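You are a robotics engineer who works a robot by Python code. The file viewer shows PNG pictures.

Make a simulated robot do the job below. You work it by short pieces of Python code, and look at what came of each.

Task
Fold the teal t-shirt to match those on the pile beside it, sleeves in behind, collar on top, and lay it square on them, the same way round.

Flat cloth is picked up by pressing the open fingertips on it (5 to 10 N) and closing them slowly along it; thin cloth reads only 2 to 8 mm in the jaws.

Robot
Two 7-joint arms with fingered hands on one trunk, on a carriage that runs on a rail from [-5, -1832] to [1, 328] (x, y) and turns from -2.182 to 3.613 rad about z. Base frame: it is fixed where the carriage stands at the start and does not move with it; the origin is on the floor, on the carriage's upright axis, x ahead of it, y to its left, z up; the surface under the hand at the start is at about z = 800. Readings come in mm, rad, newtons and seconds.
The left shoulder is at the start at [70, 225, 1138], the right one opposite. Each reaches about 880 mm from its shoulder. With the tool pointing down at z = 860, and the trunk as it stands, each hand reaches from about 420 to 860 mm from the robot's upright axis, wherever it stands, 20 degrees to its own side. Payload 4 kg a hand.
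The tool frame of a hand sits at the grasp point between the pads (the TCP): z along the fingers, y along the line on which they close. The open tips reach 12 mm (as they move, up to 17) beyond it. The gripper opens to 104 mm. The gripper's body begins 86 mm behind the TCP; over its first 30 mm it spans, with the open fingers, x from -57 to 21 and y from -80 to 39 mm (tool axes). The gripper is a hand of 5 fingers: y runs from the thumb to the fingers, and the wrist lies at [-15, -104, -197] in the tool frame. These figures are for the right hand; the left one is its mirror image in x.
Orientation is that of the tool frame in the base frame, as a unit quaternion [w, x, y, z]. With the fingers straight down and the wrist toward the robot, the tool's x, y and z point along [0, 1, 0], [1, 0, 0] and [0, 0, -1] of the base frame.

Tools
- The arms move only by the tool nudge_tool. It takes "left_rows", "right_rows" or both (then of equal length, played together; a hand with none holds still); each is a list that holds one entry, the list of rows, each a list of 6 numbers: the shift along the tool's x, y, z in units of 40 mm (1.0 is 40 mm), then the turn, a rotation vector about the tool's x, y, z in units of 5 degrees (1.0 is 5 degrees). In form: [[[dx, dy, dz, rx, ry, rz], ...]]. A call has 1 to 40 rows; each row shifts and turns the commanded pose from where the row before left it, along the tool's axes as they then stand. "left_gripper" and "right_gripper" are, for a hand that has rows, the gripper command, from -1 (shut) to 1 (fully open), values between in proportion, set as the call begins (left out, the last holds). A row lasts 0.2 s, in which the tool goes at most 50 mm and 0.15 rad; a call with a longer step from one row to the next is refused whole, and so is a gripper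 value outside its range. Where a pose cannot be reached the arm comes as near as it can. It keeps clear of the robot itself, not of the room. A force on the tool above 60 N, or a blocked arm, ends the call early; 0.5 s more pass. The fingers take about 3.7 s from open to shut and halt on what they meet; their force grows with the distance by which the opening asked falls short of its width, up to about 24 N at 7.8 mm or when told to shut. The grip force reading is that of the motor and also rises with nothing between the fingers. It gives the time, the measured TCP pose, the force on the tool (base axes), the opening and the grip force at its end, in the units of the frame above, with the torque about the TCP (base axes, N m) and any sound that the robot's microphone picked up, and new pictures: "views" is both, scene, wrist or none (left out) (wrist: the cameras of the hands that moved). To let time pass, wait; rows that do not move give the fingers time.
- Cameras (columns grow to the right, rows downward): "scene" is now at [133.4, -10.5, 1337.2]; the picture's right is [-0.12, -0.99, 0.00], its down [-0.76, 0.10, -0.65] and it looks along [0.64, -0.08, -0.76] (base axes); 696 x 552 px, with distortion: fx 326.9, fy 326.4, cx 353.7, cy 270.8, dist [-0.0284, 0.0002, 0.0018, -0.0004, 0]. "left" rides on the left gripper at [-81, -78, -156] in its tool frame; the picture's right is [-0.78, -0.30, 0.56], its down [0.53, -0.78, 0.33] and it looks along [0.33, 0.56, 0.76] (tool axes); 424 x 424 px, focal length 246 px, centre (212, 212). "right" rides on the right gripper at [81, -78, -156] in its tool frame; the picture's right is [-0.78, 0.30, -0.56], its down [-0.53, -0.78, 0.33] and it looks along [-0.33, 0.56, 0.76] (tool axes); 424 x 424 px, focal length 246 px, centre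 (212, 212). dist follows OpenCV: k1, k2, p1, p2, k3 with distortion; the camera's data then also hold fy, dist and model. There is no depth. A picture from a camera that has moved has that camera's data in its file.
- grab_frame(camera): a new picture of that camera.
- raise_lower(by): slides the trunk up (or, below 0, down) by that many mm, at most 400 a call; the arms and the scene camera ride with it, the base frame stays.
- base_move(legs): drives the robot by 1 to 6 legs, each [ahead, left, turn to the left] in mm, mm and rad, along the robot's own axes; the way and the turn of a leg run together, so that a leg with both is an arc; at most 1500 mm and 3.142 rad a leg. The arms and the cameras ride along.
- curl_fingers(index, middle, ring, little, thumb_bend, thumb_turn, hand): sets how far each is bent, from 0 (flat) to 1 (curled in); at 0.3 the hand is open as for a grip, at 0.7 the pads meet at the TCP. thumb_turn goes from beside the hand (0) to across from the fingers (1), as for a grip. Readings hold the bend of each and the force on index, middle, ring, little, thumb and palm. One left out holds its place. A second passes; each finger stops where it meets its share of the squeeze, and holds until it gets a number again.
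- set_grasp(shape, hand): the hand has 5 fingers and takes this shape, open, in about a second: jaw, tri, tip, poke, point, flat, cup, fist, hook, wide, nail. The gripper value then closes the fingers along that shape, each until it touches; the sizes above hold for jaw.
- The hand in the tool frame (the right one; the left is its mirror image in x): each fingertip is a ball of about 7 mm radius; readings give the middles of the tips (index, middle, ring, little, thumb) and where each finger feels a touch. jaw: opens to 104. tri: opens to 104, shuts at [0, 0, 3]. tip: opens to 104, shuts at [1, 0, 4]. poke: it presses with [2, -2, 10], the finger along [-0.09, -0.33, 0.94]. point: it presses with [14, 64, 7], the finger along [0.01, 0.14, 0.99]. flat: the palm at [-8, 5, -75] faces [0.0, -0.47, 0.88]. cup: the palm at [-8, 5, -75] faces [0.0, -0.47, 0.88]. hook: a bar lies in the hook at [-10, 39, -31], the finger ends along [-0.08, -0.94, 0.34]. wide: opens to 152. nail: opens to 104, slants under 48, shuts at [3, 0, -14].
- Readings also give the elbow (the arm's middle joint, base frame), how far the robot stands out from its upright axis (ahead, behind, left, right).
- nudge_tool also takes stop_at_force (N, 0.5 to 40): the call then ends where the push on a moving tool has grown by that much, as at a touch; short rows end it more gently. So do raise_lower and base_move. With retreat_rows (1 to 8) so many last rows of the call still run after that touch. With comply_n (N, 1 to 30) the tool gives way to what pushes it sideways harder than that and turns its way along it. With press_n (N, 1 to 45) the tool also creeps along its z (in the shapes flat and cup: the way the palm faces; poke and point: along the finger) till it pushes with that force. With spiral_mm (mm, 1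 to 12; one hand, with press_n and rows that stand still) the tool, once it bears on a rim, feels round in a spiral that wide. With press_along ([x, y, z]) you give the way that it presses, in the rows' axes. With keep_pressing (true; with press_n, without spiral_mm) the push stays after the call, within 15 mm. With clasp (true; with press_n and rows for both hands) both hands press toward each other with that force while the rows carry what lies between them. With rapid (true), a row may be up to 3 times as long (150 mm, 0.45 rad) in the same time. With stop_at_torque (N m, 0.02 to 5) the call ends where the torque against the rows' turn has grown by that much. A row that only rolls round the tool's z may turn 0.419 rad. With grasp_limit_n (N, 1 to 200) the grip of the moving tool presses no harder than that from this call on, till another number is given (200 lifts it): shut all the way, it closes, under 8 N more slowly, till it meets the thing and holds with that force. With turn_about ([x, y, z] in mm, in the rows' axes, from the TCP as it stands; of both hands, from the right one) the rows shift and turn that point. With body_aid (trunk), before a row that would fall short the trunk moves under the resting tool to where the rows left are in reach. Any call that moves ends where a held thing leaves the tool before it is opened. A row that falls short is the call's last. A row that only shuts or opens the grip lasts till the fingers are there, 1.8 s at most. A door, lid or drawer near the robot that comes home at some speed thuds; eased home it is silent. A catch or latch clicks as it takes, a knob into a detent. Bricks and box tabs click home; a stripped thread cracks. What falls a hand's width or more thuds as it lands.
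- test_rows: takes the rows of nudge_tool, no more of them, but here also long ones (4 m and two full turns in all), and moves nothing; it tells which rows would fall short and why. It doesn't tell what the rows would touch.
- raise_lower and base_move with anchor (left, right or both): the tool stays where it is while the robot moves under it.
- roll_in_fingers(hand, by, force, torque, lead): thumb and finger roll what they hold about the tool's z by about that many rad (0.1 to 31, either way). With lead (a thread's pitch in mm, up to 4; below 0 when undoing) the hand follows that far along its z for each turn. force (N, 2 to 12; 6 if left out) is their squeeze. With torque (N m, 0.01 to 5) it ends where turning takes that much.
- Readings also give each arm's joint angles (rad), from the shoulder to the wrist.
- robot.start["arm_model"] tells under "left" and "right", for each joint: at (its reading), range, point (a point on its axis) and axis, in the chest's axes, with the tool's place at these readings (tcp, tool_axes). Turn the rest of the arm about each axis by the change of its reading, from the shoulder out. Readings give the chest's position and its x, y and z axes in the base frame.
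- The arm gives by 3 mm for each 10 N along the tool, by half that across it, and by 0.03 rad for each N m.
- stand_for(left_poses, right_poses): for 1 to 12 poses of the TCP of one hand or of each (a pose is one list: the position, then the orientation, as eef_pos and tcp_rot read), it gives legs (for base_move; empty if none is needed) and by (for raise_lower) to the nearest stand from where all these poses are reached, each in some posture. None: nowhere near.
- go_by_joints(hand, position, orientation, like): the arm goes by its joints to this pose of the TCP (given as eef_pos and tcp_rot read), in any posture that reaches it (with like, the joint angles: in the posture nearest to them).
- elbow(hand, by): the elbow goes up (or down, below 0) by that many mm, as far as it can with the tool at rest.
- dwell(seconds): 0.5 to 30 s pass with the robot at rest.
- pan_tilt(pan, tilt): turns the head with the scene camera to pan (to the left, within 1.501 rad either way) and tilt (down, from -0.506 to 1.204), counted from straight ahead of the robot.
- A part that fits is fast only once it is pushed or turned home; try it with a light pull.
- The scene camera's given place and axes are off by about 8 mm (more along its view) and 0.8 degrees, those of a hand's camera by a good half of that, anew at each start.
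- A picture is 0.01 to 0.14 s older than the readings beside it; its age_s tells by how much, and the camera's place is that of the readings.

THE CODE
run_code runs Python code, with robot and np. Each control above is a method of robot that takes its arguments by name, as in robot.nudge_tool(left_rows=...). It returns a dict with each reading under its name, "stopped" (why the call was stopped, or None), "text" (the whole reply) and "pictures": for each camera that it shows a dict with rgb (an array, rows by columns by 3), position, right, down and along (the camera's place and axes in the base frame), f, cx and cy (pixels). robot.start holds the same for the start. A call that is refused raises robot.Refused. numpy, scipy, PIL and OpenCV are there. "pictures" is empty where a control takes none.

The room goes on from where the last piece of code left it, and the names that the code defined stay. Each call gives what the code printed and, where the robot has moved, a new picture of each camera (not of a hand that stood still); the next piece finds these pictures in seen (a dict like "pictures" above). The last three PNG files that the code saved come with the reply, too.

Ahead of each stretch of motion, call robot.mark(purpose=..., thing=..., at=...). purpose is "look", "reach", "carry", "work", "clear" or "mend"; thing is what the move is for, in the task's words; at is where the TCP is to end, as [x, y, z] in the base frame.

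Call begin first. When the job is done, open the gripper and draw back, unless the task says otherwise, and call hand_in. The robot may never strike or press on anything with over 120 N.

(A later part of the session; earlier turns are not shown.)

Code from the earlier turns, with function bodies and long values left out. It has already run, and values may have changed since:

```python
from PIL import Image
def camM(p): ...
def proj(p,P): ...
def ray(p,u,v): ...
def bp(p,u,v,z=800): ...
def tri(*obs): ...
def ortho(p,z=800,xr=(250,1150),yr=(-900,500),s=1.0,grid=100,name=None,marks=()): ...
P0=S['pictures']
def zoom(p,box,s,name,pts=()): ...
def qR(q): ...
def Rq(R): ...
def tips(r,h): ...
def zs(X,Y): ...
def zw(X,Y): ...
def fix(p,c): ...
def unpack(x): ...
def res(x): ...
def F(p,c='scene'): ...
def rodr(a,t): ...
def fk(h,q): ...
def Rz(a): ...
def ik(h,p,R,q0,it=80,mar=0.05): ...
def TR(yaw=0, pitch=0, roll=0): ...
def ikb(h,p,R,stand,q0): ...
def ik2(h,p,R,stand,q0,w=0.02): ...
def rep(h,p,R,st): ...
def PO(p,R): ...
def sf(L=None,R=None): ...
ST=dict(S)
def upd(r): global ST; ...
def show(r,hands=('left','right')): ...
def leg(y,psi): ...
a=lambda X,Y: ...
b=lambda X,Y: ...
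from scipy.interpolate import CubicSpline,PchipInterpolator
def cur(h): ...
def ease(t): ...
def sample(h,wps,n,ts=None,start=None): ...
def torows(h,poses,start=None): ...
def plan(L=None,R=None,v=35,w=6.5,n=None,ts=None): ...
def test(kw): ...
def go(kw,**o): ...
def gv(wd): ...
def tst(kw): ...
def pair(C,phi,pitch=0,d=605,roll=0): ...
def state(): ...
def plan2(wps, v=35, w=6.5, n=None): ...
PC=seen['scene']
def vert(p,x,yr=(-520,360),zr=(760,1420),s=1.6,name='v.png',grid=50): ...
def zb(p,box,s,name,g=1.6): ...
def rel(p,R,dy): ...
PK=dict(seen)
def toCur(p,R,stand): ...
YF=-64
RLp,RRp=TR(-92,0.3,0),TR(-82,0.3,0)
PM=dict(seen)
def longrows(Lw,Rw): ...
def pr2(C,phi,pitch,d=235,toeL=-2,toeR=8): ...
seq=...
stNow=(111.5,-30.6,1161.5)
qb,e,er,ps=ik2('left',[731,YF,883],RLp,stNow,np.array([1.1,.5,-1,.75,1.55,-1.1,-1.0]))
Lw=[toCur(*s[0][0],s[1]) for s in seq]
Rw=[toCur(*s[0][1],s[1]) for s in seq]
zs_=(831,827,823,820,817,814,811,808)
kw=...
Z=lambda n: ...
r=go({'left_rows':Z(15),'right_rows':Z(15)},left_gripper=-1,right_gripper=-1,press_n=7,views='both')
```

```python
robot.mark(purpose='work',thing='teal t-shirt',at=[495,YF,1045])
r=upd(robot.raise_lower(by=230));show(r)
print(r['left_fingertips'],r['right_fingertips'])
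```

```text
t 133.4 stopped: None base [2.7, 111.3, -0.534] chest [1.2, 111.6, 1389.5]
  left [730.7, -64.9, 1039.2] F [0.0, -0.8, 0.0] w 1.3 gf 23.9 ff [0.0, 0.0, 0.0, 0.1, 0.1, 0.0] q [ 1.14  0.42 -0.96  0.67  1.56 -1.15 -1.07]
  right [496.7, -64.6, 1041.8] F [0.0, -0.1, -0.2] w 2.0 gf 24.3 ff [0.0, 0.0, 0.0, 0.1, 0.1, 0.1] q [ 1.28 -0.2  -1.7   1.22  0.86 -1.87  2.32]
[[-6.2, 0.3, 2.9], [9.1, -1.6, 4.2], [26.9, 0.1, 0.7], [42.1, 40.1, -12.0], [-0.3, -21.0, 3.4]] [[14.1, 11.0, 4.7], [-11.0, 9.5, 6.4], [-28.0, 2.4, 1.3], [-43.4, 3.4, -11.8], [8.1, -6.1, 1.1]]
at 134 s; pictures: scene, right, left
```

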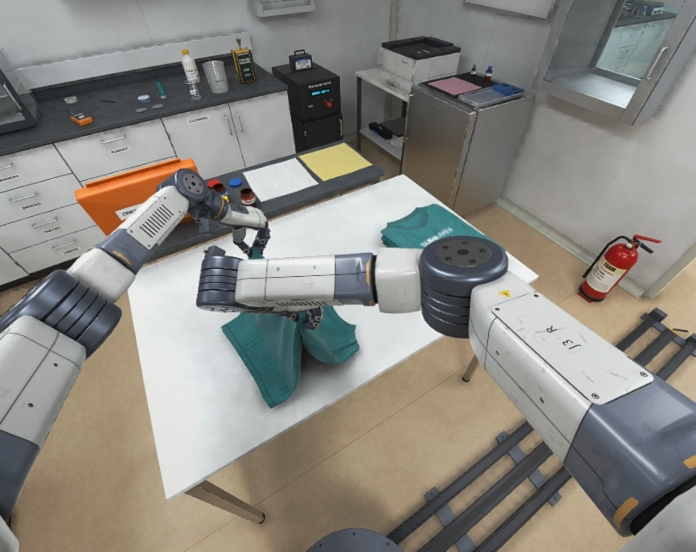

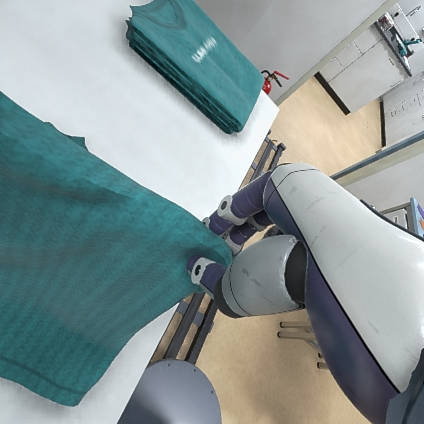

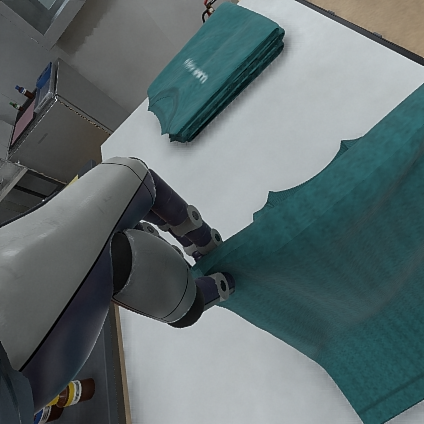

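```python
def PF(phi,pitch): return Rz(np.radians(phi))@rodr([0,1,0],-np.radians(pitch))
C0,ph0,d0=state()
GRIP={h:(PF(ph0,0).T@(cur(h)[0]-C0),PF(ph0,0).T@cur(h)[1]) for h in('left','right')}
PAIR=np.array([*C0,ph0,0.])
def hp(h,x): B=PF(x[3],x[4]); return x[:3]+B@GRIP[h][0],B@GRIP[h][1]
def plan3(wps,v=25,w=6):
    C0,ph0,d0=state()
    Bm=cur('left')[1]@GRIP['left'][1].T; pit0=np.degrees(np.arcsin(Bm[2,0]))
    X=np.array([[*C0,ph0,pit0]]+[[*c,ph,pi] for c,ph,pi in wps],float)
    dd=np.linalg.norm(np.diff(X,axis=0)*np.array([1,1,1,4,3]),axis=1)+1e-3;ts=np.r_[0,np.cumsum(dd)]/dd.sum();f=PchipInterpolator(ts,X)
    for k in range(2,41):
        tt=ease(np.arange(1,k+1)/k);rows={h:torows(h,[hp(h,f(t)) for t in tt]) for h in('left','right')}
        A=np.vstack(list(rows.values()))
        if np.linalg.norm(A[:,:3],axis=1).max()*40<=v and np.linalg.norm(A[:,3:],axis=1).max()*5<=w: break
    return {h+'_rows':[r] for h,r in rows.items()}
print(state())
psi=np.degrees(ST['robot x, y, heading'][2]);Cn=np.array([2,111.5,0])+Rz(np.radians(psi))@np.array([680,0,1215])
kw=plan3([([613,-68,1140],-88,2),([605,-140,1205],-62,12),(Cn,psi,18)],v=24);t=tst(kw);print(len(kw['left_rows'][0]),t)
if 'every' in t:
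    robot.mark(purpose='carry',thing='teal t-shirt',at=[float(v) for v in hp('right',np.array([*Cn,psi,18]))[0]])
    r=go(kw,views='both');print(state())
    zb(r['pictures']['scene'],(250,170,470,370),5,'z1.png',1.5)
```

```text
(array([ 613.7 ,  -64.75, 1040.5 ]), np.float64(-90.0734560873354), np.float64(234.0146362943994))
26 every row is in reach
t 140.6 stopped: None base [2.7, 111.3, -0.534] chest [0.9, 111.9, 1389.9]
  left [647.1, -133.4, 1214.6] F [-0.8, -0.3, -0.9] w 0.6 gf 23.5 ff [0.0, 0.0, 0.1, 0.0, 0.1, 0.0] q [ 1.13  0.55 -1.03  1.73  0.44 -1.33  0.93]
  right [526.8, -335.4, 1216.2] F [-0.2, -0.3, 0.2] w 0.0 gf 23.8 ff [0.0, 0.0, 0.0, 0.0, 0.1, 0.1] q [ 1.73  0.64 -1.84  1.73  0.71 -0.97  1.31]
(array([ 586.95, -234.4 , 1215.4 ]), np.float64(-30.775682944080298), np.float64(235.11412122626749))
at 141 s; pictures: scene, right, left, z1.png
```

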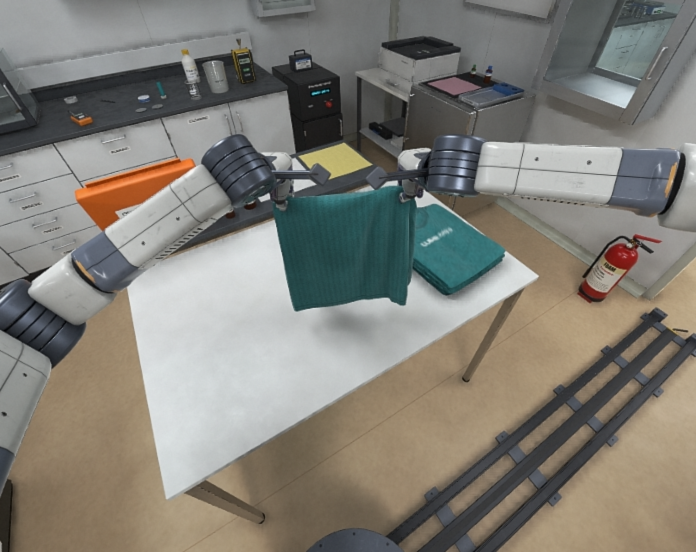

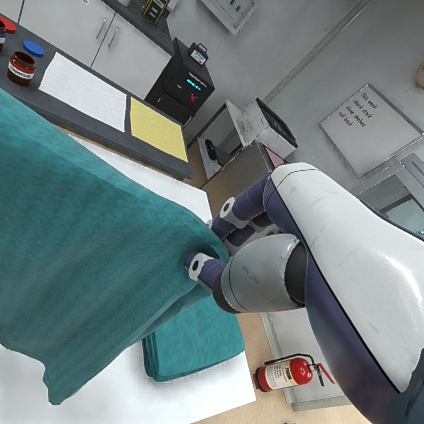

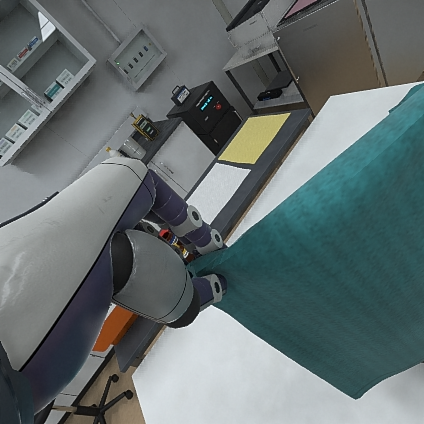

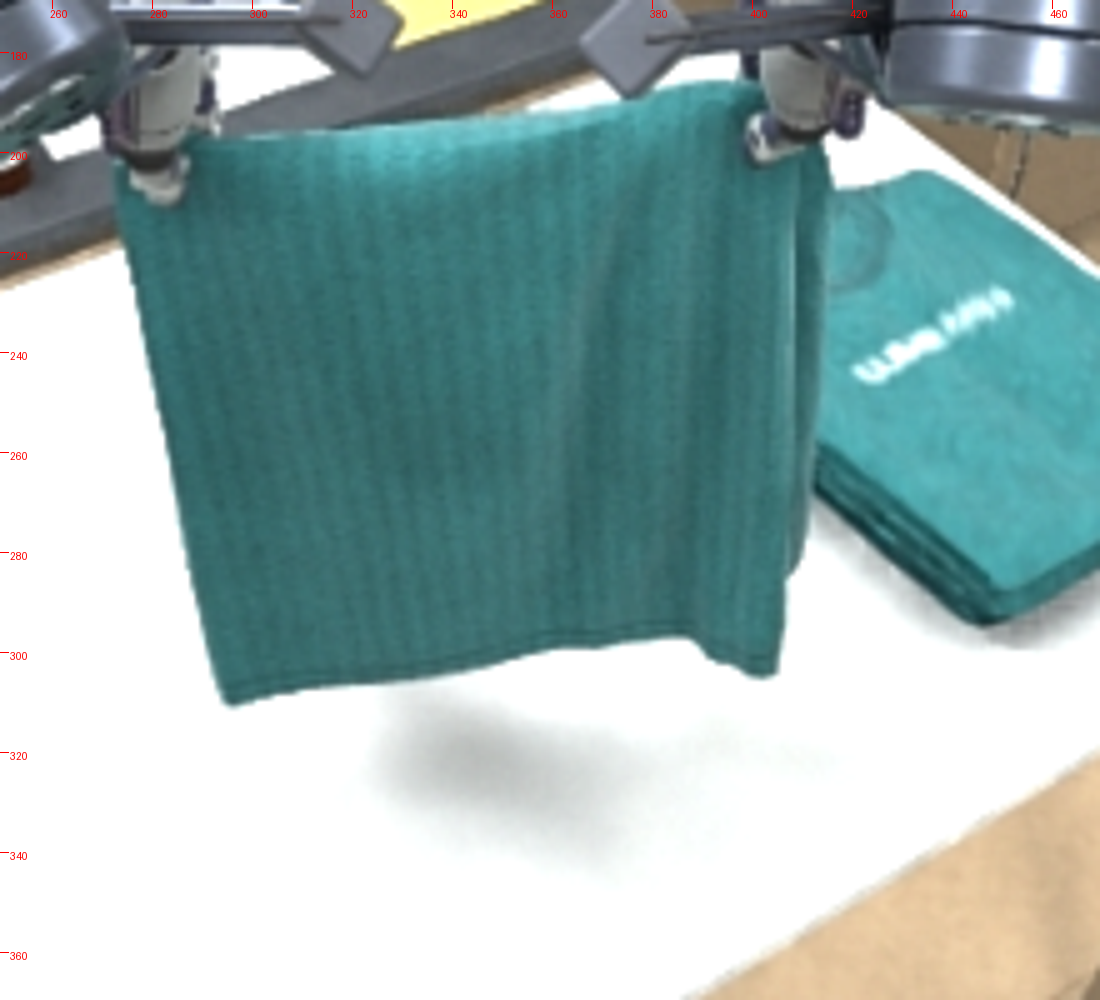

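```python
PN_=dict(seen)
print(ST['left_fingertips'],ST['right_fingertips'])
print('hem L',tri((F(PN_['scene']),295.5,310),(F(PN_['left'],'left'),357,399)))
print('hem R',tri((F(PN_['scene']),403,304.5),(F(PN_['right'],'right'),55,405)))
ims=[ortho(F(p),z=848,xr=(440,900),yr=(-850,-440),s=1.6,grid=50,name=f't{i}.png') for i,p in enumerate([PC,PK['scene'],PM['scene'],P0['scene']])]
W=Image.new('RGB',(656*2,736*2))
for i in range(4): W.paste(Image.open(f't{i}.png'),(656*(i%2),736*(i//2)))
import os
for i in range(4): os.remove(f't{i}.png')
W.save('pile.png')
```

```text
[[-5.2, -1.6, 2.6], [8.3, 2.1, 5.3], [26.9, 0.1, 0.7], [42.1, 40.1, -12.0], [6.4, -17.9, 1.9]] [[4.7, 12.7, 6.1], [-10.4, 5.7, 4.6], [-27.8, -0.1, 1.3], [-43.2, 1.8, -11.9], [8.7, -3.4, 1.1]]
hem L (array([609.071, -91.038, 909.316]), [1.5, 1.5])
hem R (array([ 467.566, -322.75 ,  931.46 ]), [0.3, 0.3])
at 141 s; pictures: pile.png
```

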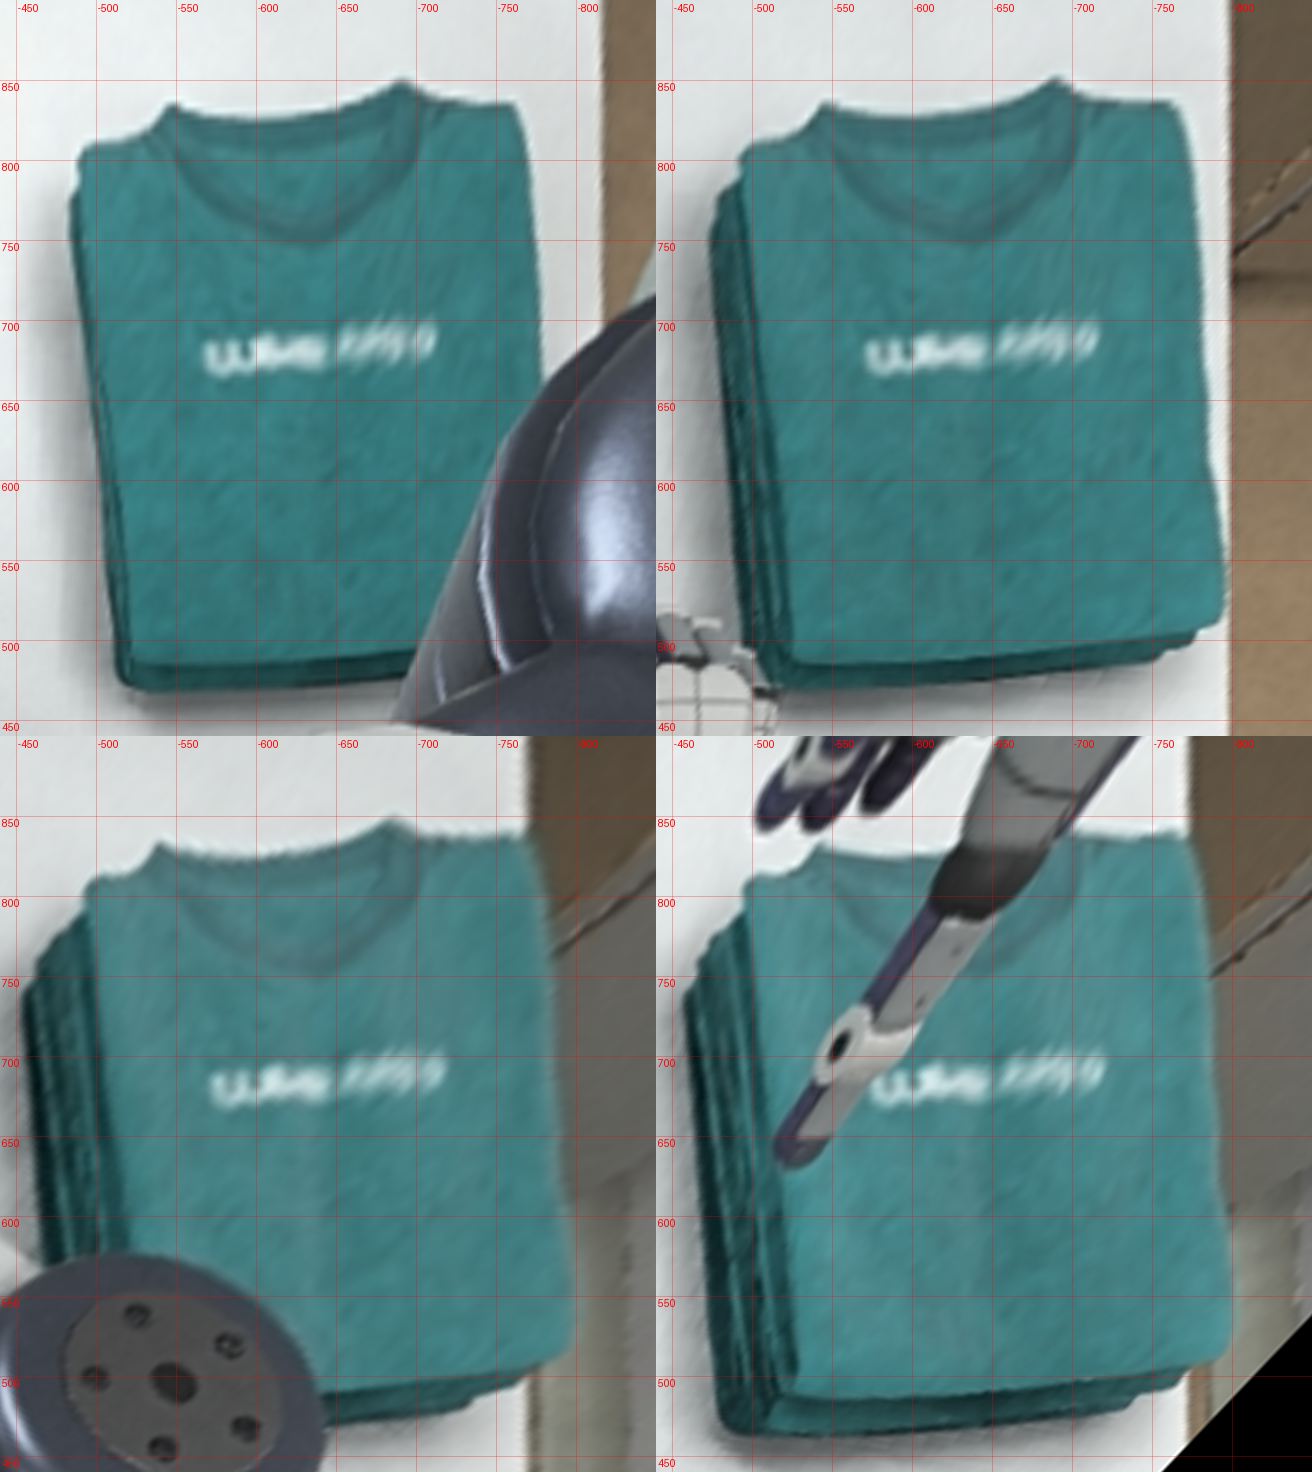

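```python
ANG=5.1
def AX(s,z,lat=0):  # s: x along the pile's middle line
    return np.array([s,-657+(s-492)*np.tan(np.radians(ANG))+lat,z])
robot.mark(purpose='carry',thing='teal t-shirt',at=[float(v) for v in AX(900,1240,-117)])
r=upd(robot.base_move(legs=[leg(-701,ANG)]));show(r);print(state())
PQ=r['pictures']['scene']
for s_,pi in ((900,40),(895,42),(885,42)):
    kw=plan3([(AX(s_,1242),ANG,pi)],v=24);t=tst(kw);print(s_,pi,len(kw['left_rows'][0]),t[:200])
print(ST['left_fingertips'],ST['right_fingertips'])
```

```text
t 145.4 stopped: None base [-3.0, -701.4, 0.087] chest [-1.7, -701.0, 1389.9]
  left [666.9, -525.6, 1214.4] F [-0.2, -1.1, -0.6] w 0.1 gf 24.2 ff [0.0, 0.0, 0.0, 0.1, 0.1, 0.1] q [ 1.13  0.55 -1.03  1.73  0.44 -1.33  0.93]
  right [686.0, -759.8, 1216.3] F [-0.6, 0.3, 0.5] w 0.0 gf 24.1 ff [0.1, 0.0, 0.1, 0.0, 0.1, 0.0] q [ 1.73  0.64 -1.84  1.73  0.71 -0.97  1.31]
(array([ 676.45, -642.7 , 1215.35]), np.float64(4.662394615491439), np.float64(234.9852335786229))
900 40 13 every row is in reach
895 42 13 every row is in reach
885 42 12 every row is in reach
[[-6.0, -1.9, 3.3], [8.3, 2.1, 5.3], [27.2, 0.4, 0.5], [42.6, 41.1, -12.4], [9.6, -18.6, 1.6]] [[3.8, 12.0, 6.4], [-10.0, 4.1, 3.6], [-27.8, -0.1, 1.3], [-43.7, 1.0, -11.6], [9.6, -4.0, 0.7]]
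at 147 s; pictures: scene, right, left
```

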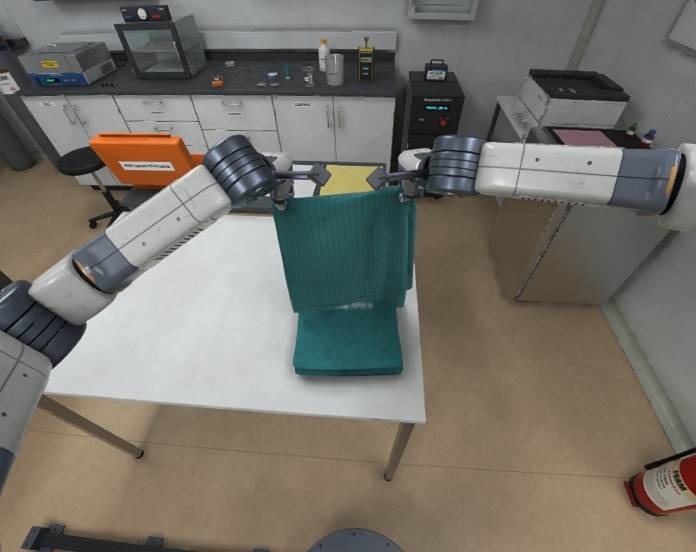

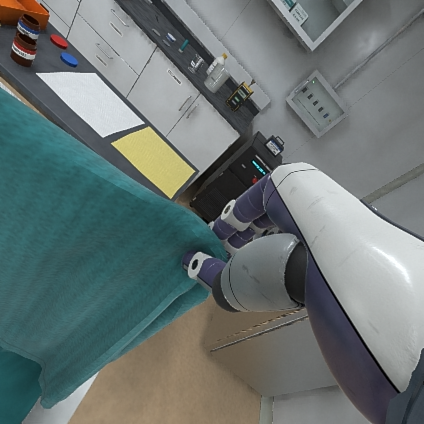

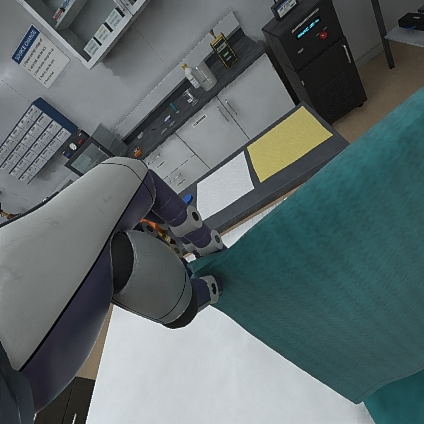

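```python
kw=plan3([(AX(900,1242),ANG,40)],v=24)
r=go(kw,views='both');print(state());print(ST['left_fingertips'],ST['right_fingertips'])
PR=r['pictures']
zb(PR['scene'],(270,130,440,390),4,'z1.png',1.5)
ortho(F(PR['scene']),z=848,xr=(440,950),yr=(-850,-440),s=1.8,grid=50,name='o_s.png')
```

```text
t 150.9 stopped: None base [-2.9, -701.8, 0.087] chest [-1.4, -702.7, 1390.3]
  left [890.5, -505.8, 1240.8] F [-1.5, -1.2, -1.2] w 0.0 gf 24.0 ff [0.1, 0.1, 0.0, 0.1, 0.1, 0.1] q [ 1.3   0.13 -1.02  0.65  0.09 -0.5   0.92]
  right [909.3, -738.2, 1242.5] F [-0.1, -0.8, 1.0] w 0.0 gf 24.2 ff [0.0, 0.0, 0.0, 0.0, 0.0, 0.0] q [ 1.53  0.18 -1.75  0.65  0.36 -0.37  1.32]
(array([ 899.9 , -622.  , 1241.65]), np.float64(4.624871731023081), np.float64(233.1653704991374))
[[-6.0, -1.9, 3.3], [7.9, 3.7, 5.8], [28.2, 0.8, 1.2], [42.6, 41.1, -12.4], [9.5, -16.5, 1.3]] [[3.8, 12.0, 6.4], [-10.0, 4.1, 3.6], [-27.8, -0.1, 1.3], [-43.7, 1.0, -11.6], [9.8, -2.2, 1.0]]
at 152 s; pictures: scene, right, left, z1.png, o_s.png
```

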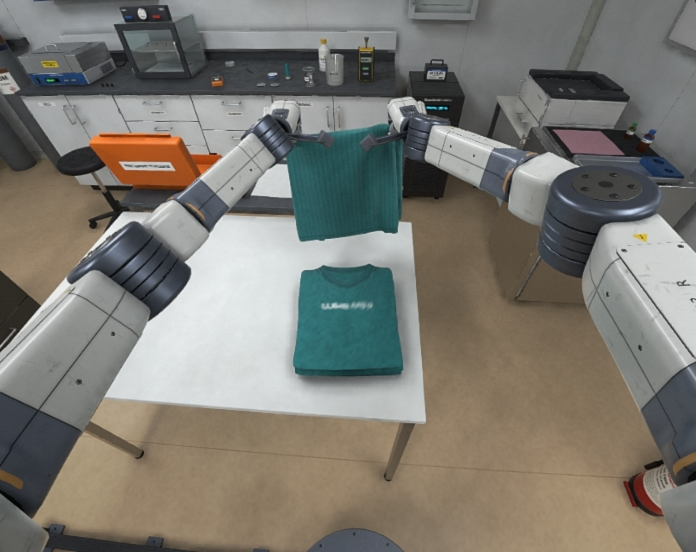

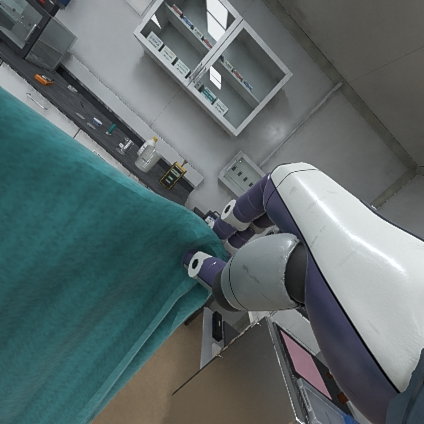

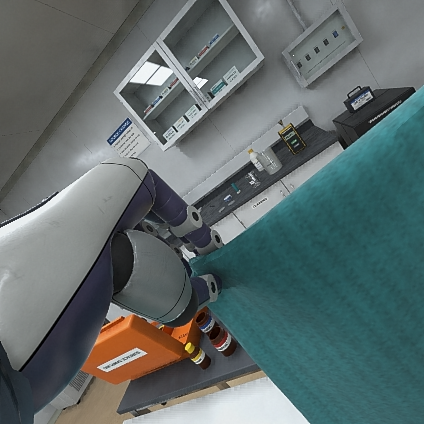

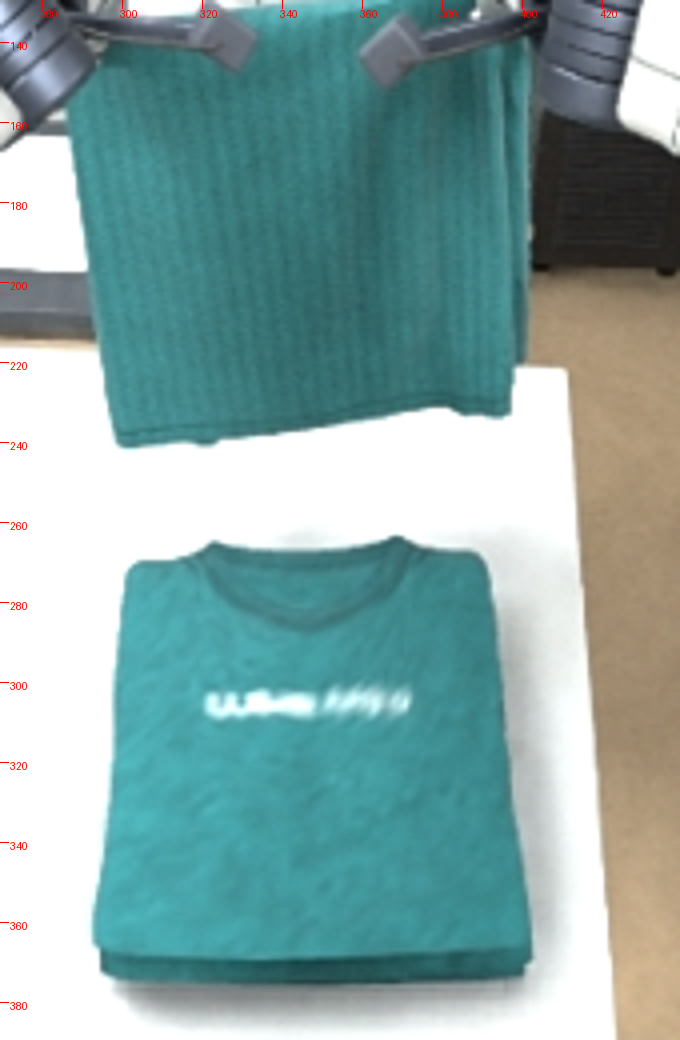

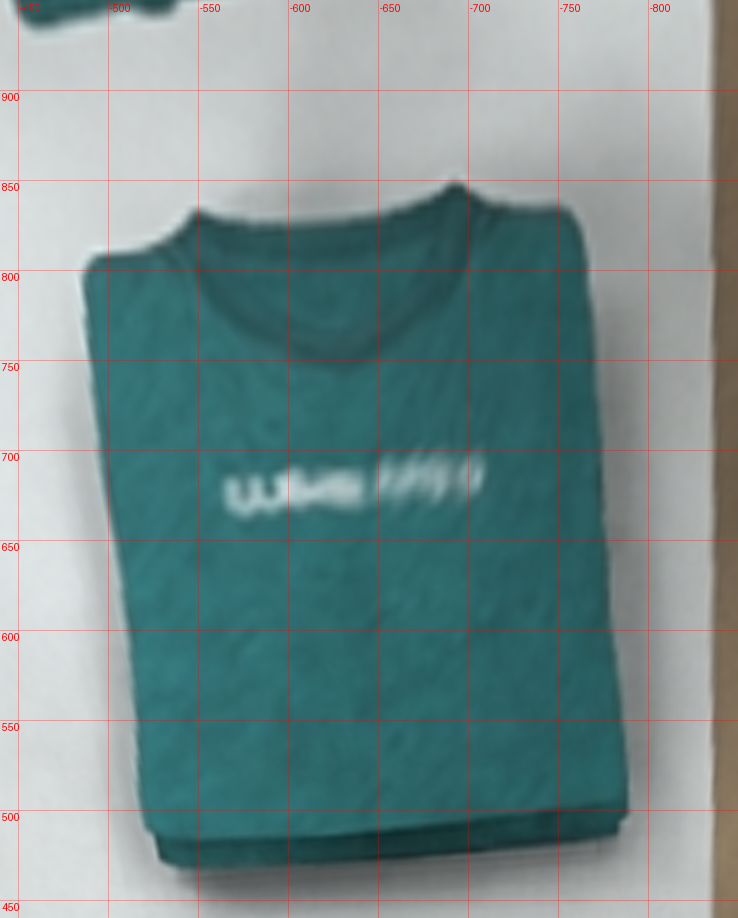

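```python
print(bp(F(PR['scene']),299.5,240.5,936),bp(F(PR['scene']),396,233,955))
robot.mark(purpose='carry',thing='teal t-shirt',at=[float(v) for v in AX(560,920,-114)])
r=upd(robot.raise_lower(by=-120));show(r)
kw=plan3([(AX(795,1114,3),ANG,36),(AX(690,1056,3),ANG,33),(AX(595,962,3),4.6,32),(AX(560,920,3),4.2,32)],v=17);t=tst(kw);print(len(kw['left_rows'][0]),t)
if 'every' in t:
    r=go(kw,views='both');print(state());print(ST['left_fingertips'],ST['right_fingertips'])
    zb(r['pictures']['scene'],(250,190,450,400),5,'z1.png',1.5)
    ortho(F(r['pictures']['scene']),z=865,xr=(440,950),yr=(-850,-440),s=1.8,grid=50,name='o_s.png',marks=[(488,-520),(503,-788),(808,-487),(835,-760),(833,-549),(849,-693)])
```

```text
[ 845.196 -483.381  936.   ] [ 876.03  -769.448  955.   ]
t 154.4 stopped: None base [-2.9, -701.8, 0.087] chest [-2.3, -702.7, 1269.8]
  left [890.2, -505.7, 1122.6] F [-1.4, -0.8, -0.9] w 0.0 gf 24.3 ff [0.1, 0.1, 0.0, 0.0, 0.0, 0.0] q [ 1.31  0.14 -1.04  0.65  0.1  -0.5   0.93]
  right [909.2, -738.6, 1123.9] F [0.1, -0.5, 0.9] w 0.0 gf 24.3 ff [0.1, 0.0, 0.0, 0.0, 0.0, 0.0] q [ 1.54  0.18 -1.78  0.65  0.36 -0.37  1.33]
34 every row is in reach
t 162.2 stopped: None base [-2.9, -701.8, 0.087] chest [-1.6, -702.6, 1269.1]
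  left [552.7, -530.6, 917.6] F [-0.9, -1.0, -0.6] w 0.0 gf 24.0 ff [0.1, 0.1, 0.0, 0.1, 0.0, 0.0] q [ 0.56  0.69 -1.14  1.98 -0.38 -1.12  1.35]
  right [567.8, -764.2, 920.5] F [0.2, -0.6, 1.4] w 0.0 gf 23.8 ff [0.1, 0.0, 0.0, 0.1, 0.0, 0.1] q [ 1.18  0.69 -1.9   1.99 -0.26 -1.27  1.78]
(array([ 560.25, -647.4 ,  919.05]), np.float64(3.6984772432650375), np.float64(234.1054890428672))
[[-6.0, -1.9, 3.3], [7.9, 3.6, 5.9], [27.5, 0.8, -0.2], [42.6, 41.1, -12.4], [9.5, -16.5, 1.3]] [[3.8, 12.0, 6.4], [-10.0, 4.1, 3.6], [-27.8, -0.1, 1.3], [-43.7, 1.0, -11.6], [9.8, -2.2, 1.0]]
at 163 s; pictures: scene, right, left, z1.png, o_s.png
```

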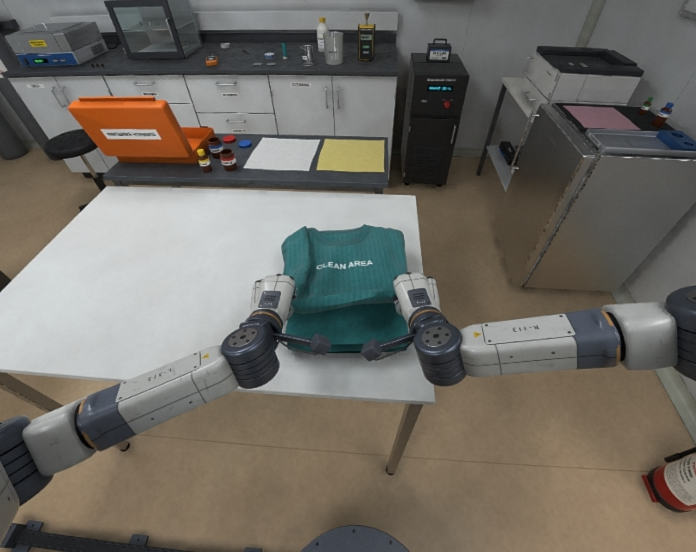

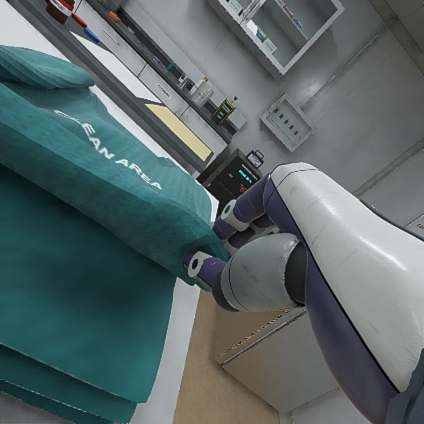

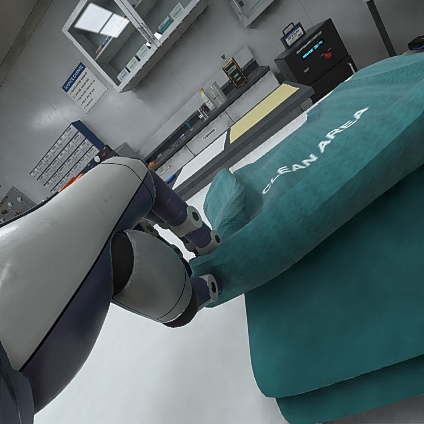

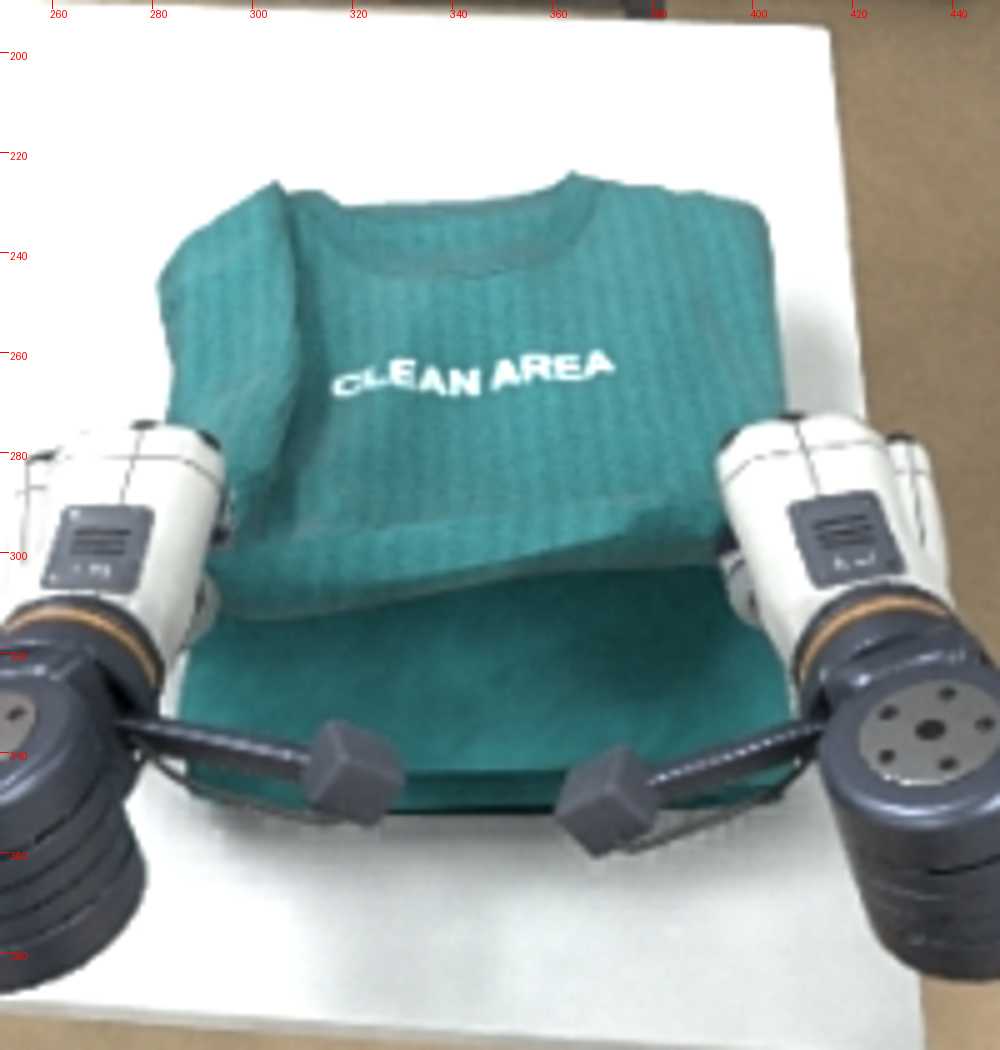

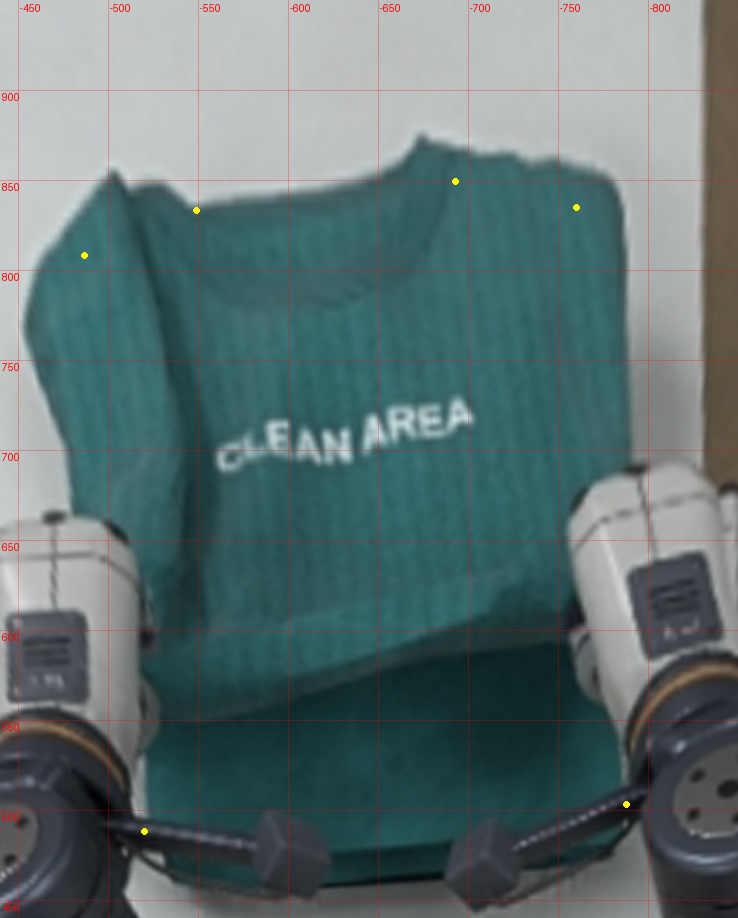

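```python
PS=dict(seen)
zb(PS['left'],(170,40,424,320),5,'z1.png',1.7)
zb(PS['right'],(0,20,240,280),5,'z2.png',1.7)
zb(PS['scene'],(270,215,360,320),12,'z3.png',1.7)
print('ridge tip',tri((F(PS['scene']),304.5,225.5),(F(PS['right'],'right'),93,79)))
print('ridge tip',tri((F(PS['scene']),304.5,225.5),(F(PS['left'],'left'),224,168)))
print('C',tri((F(PS['scene']),316,267),(F(PS['left'],'left'),263,192)))
print('A',tri((F(PS['scene']),372,263),(F(PS['right'],'right'),160,188),(F(PS['left'],'left'),369,110)))
```

```text
ridge tip (array([ 824.92 , -509.104,  889.661]), [1.8, 1.8])
ridge tip (array([ 825.743, -510.583,  890.243]), [0.0, 0.0])
C (array([ 685.539, -563.458,  874.54 ]), [1.2, 1.2])
A (array([ 701.765, -701.753,  879.698]), [1.4, 2.0, 2.4])
at 163 s; pictures: z1.png, z2.png, z3.png
```

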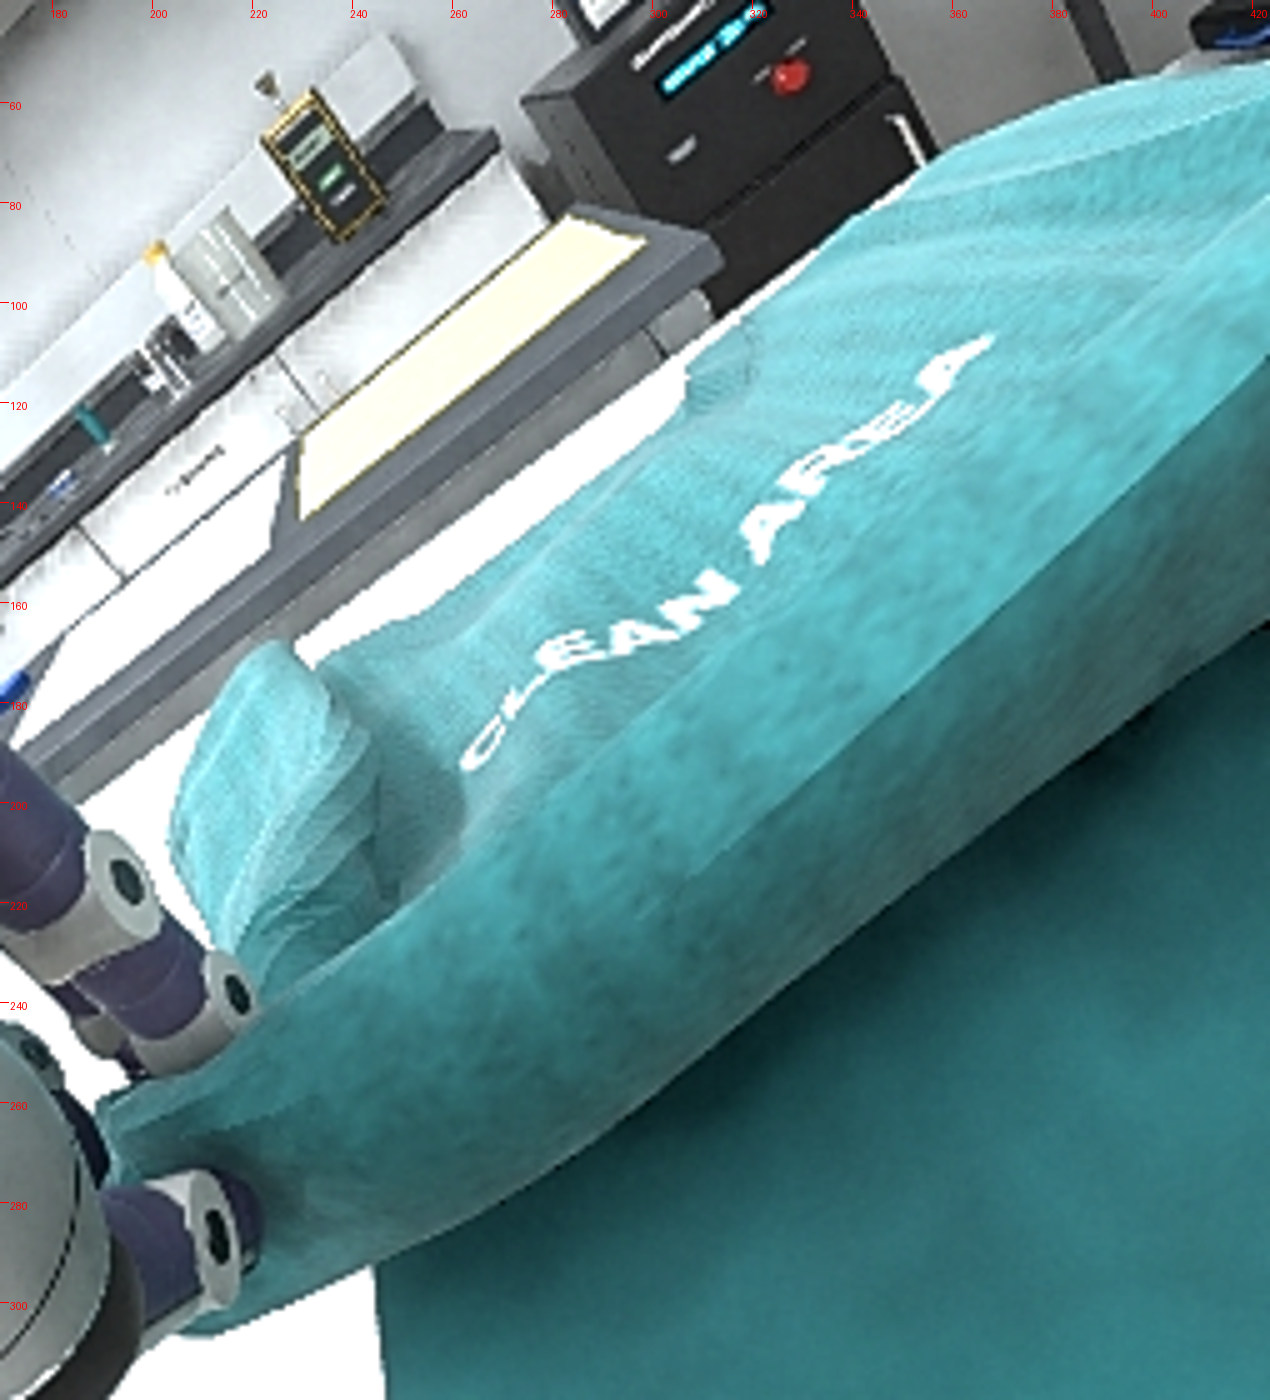

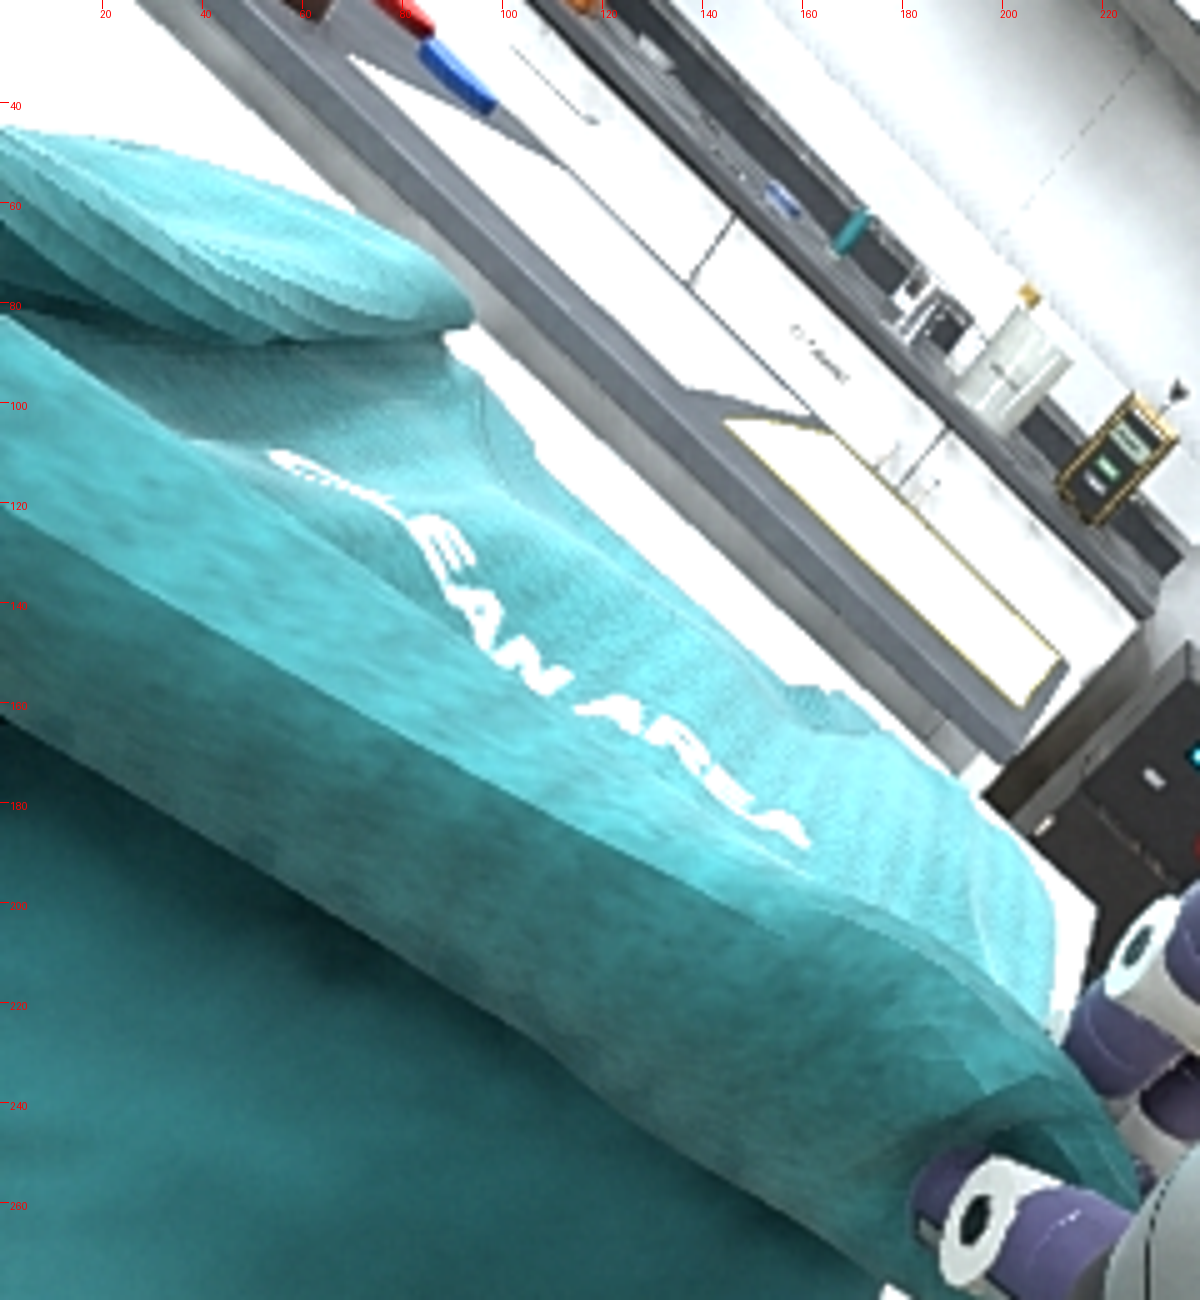

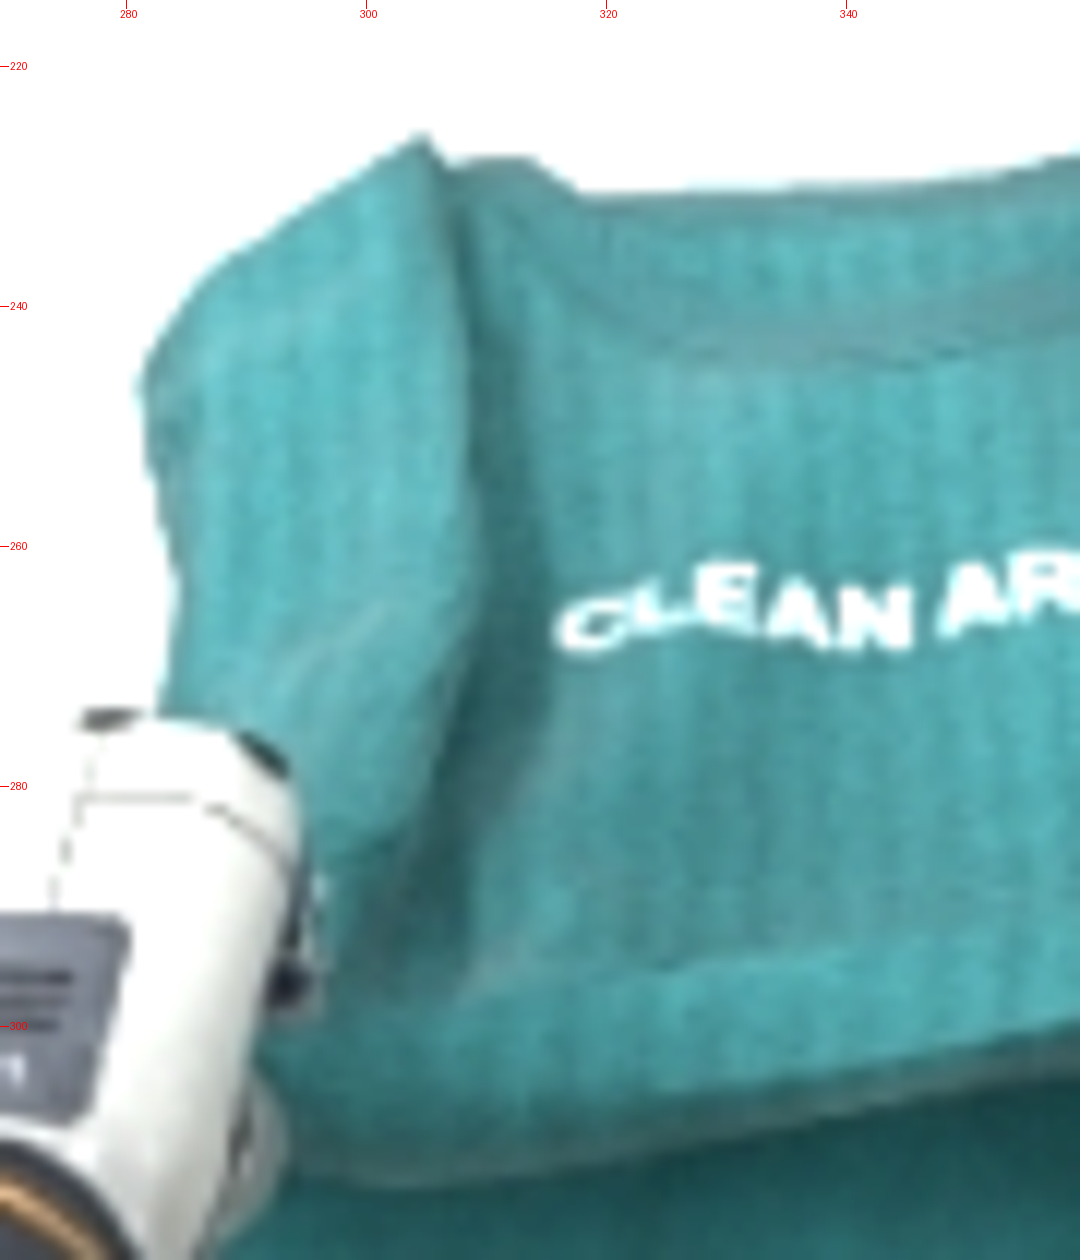

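```python
robot.mark(purpose='carry',thing='teal t-shirt',at=[519,-770,886])
kw=plan3([(AX(532,897,2),2.5,34),(AX(516,886,1),1.5,36)],v=10);t=tst(kw);print(len(kw['left_rows'][0]),t)
if 'every' in t:
    r=go(kw,views='both');print(state());print(tips(r,'left').round(),tips(r,'right').round())
    PILE=[(488,-520),(503,-788),(808,-487),(835,-760),(833,-549),(849,-693)]
    ortho(F(r['pictures']['scene']),z=872,xr=(440,950),yr=(-850,-440),s=1.8,grid=50,name='o_s.png',marks=PILE)
```

```text
8 every row is in reach
t 165.0 stopped: None base [-2.9, -701.8, 0.087] chest [-1.6, -702.6, 1269.7]
  left [514.0, -536.1, 886.0] F [0.0, -0.9, 1.2] w 0.0 gf 24.0 ff [0.0, 0.0, 0.0, 0.0, 0.1, 0.0] q [ 0.41  0.72 -1.18  1.99 -0.63 -1.06  1.48]
  right [518.4, -771.0, 887.5] F [1.0, -0.2, 1.9] w 0.0 gf 24.3 ff [0.0, 0.0, 0.0, 0.1, 0.1, 0.1] q [ 1.05  0.66 -1.98  2.02 -0.48 -1.46  1.87]
(array([ 516.2 , -653.55,  886.75]), np.float64(1.0731032421871938), np.float64(234.94599379431858))
[[ 515. -542.  883.]
 [ 520. -528.  884.]
 [ 514. -509.  887.]
 [ 540. -494.  921.]
 [ 501. -528.  876.]] [[ 531. -765.  889.]
 [ 525. -780.  888.]
 [ 523. -798.  889.]
 [ 518. -814.  901.]
 [ 516. -762.  885.]]
at 165 s; pictures: scene, right, left, o_s.png
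```

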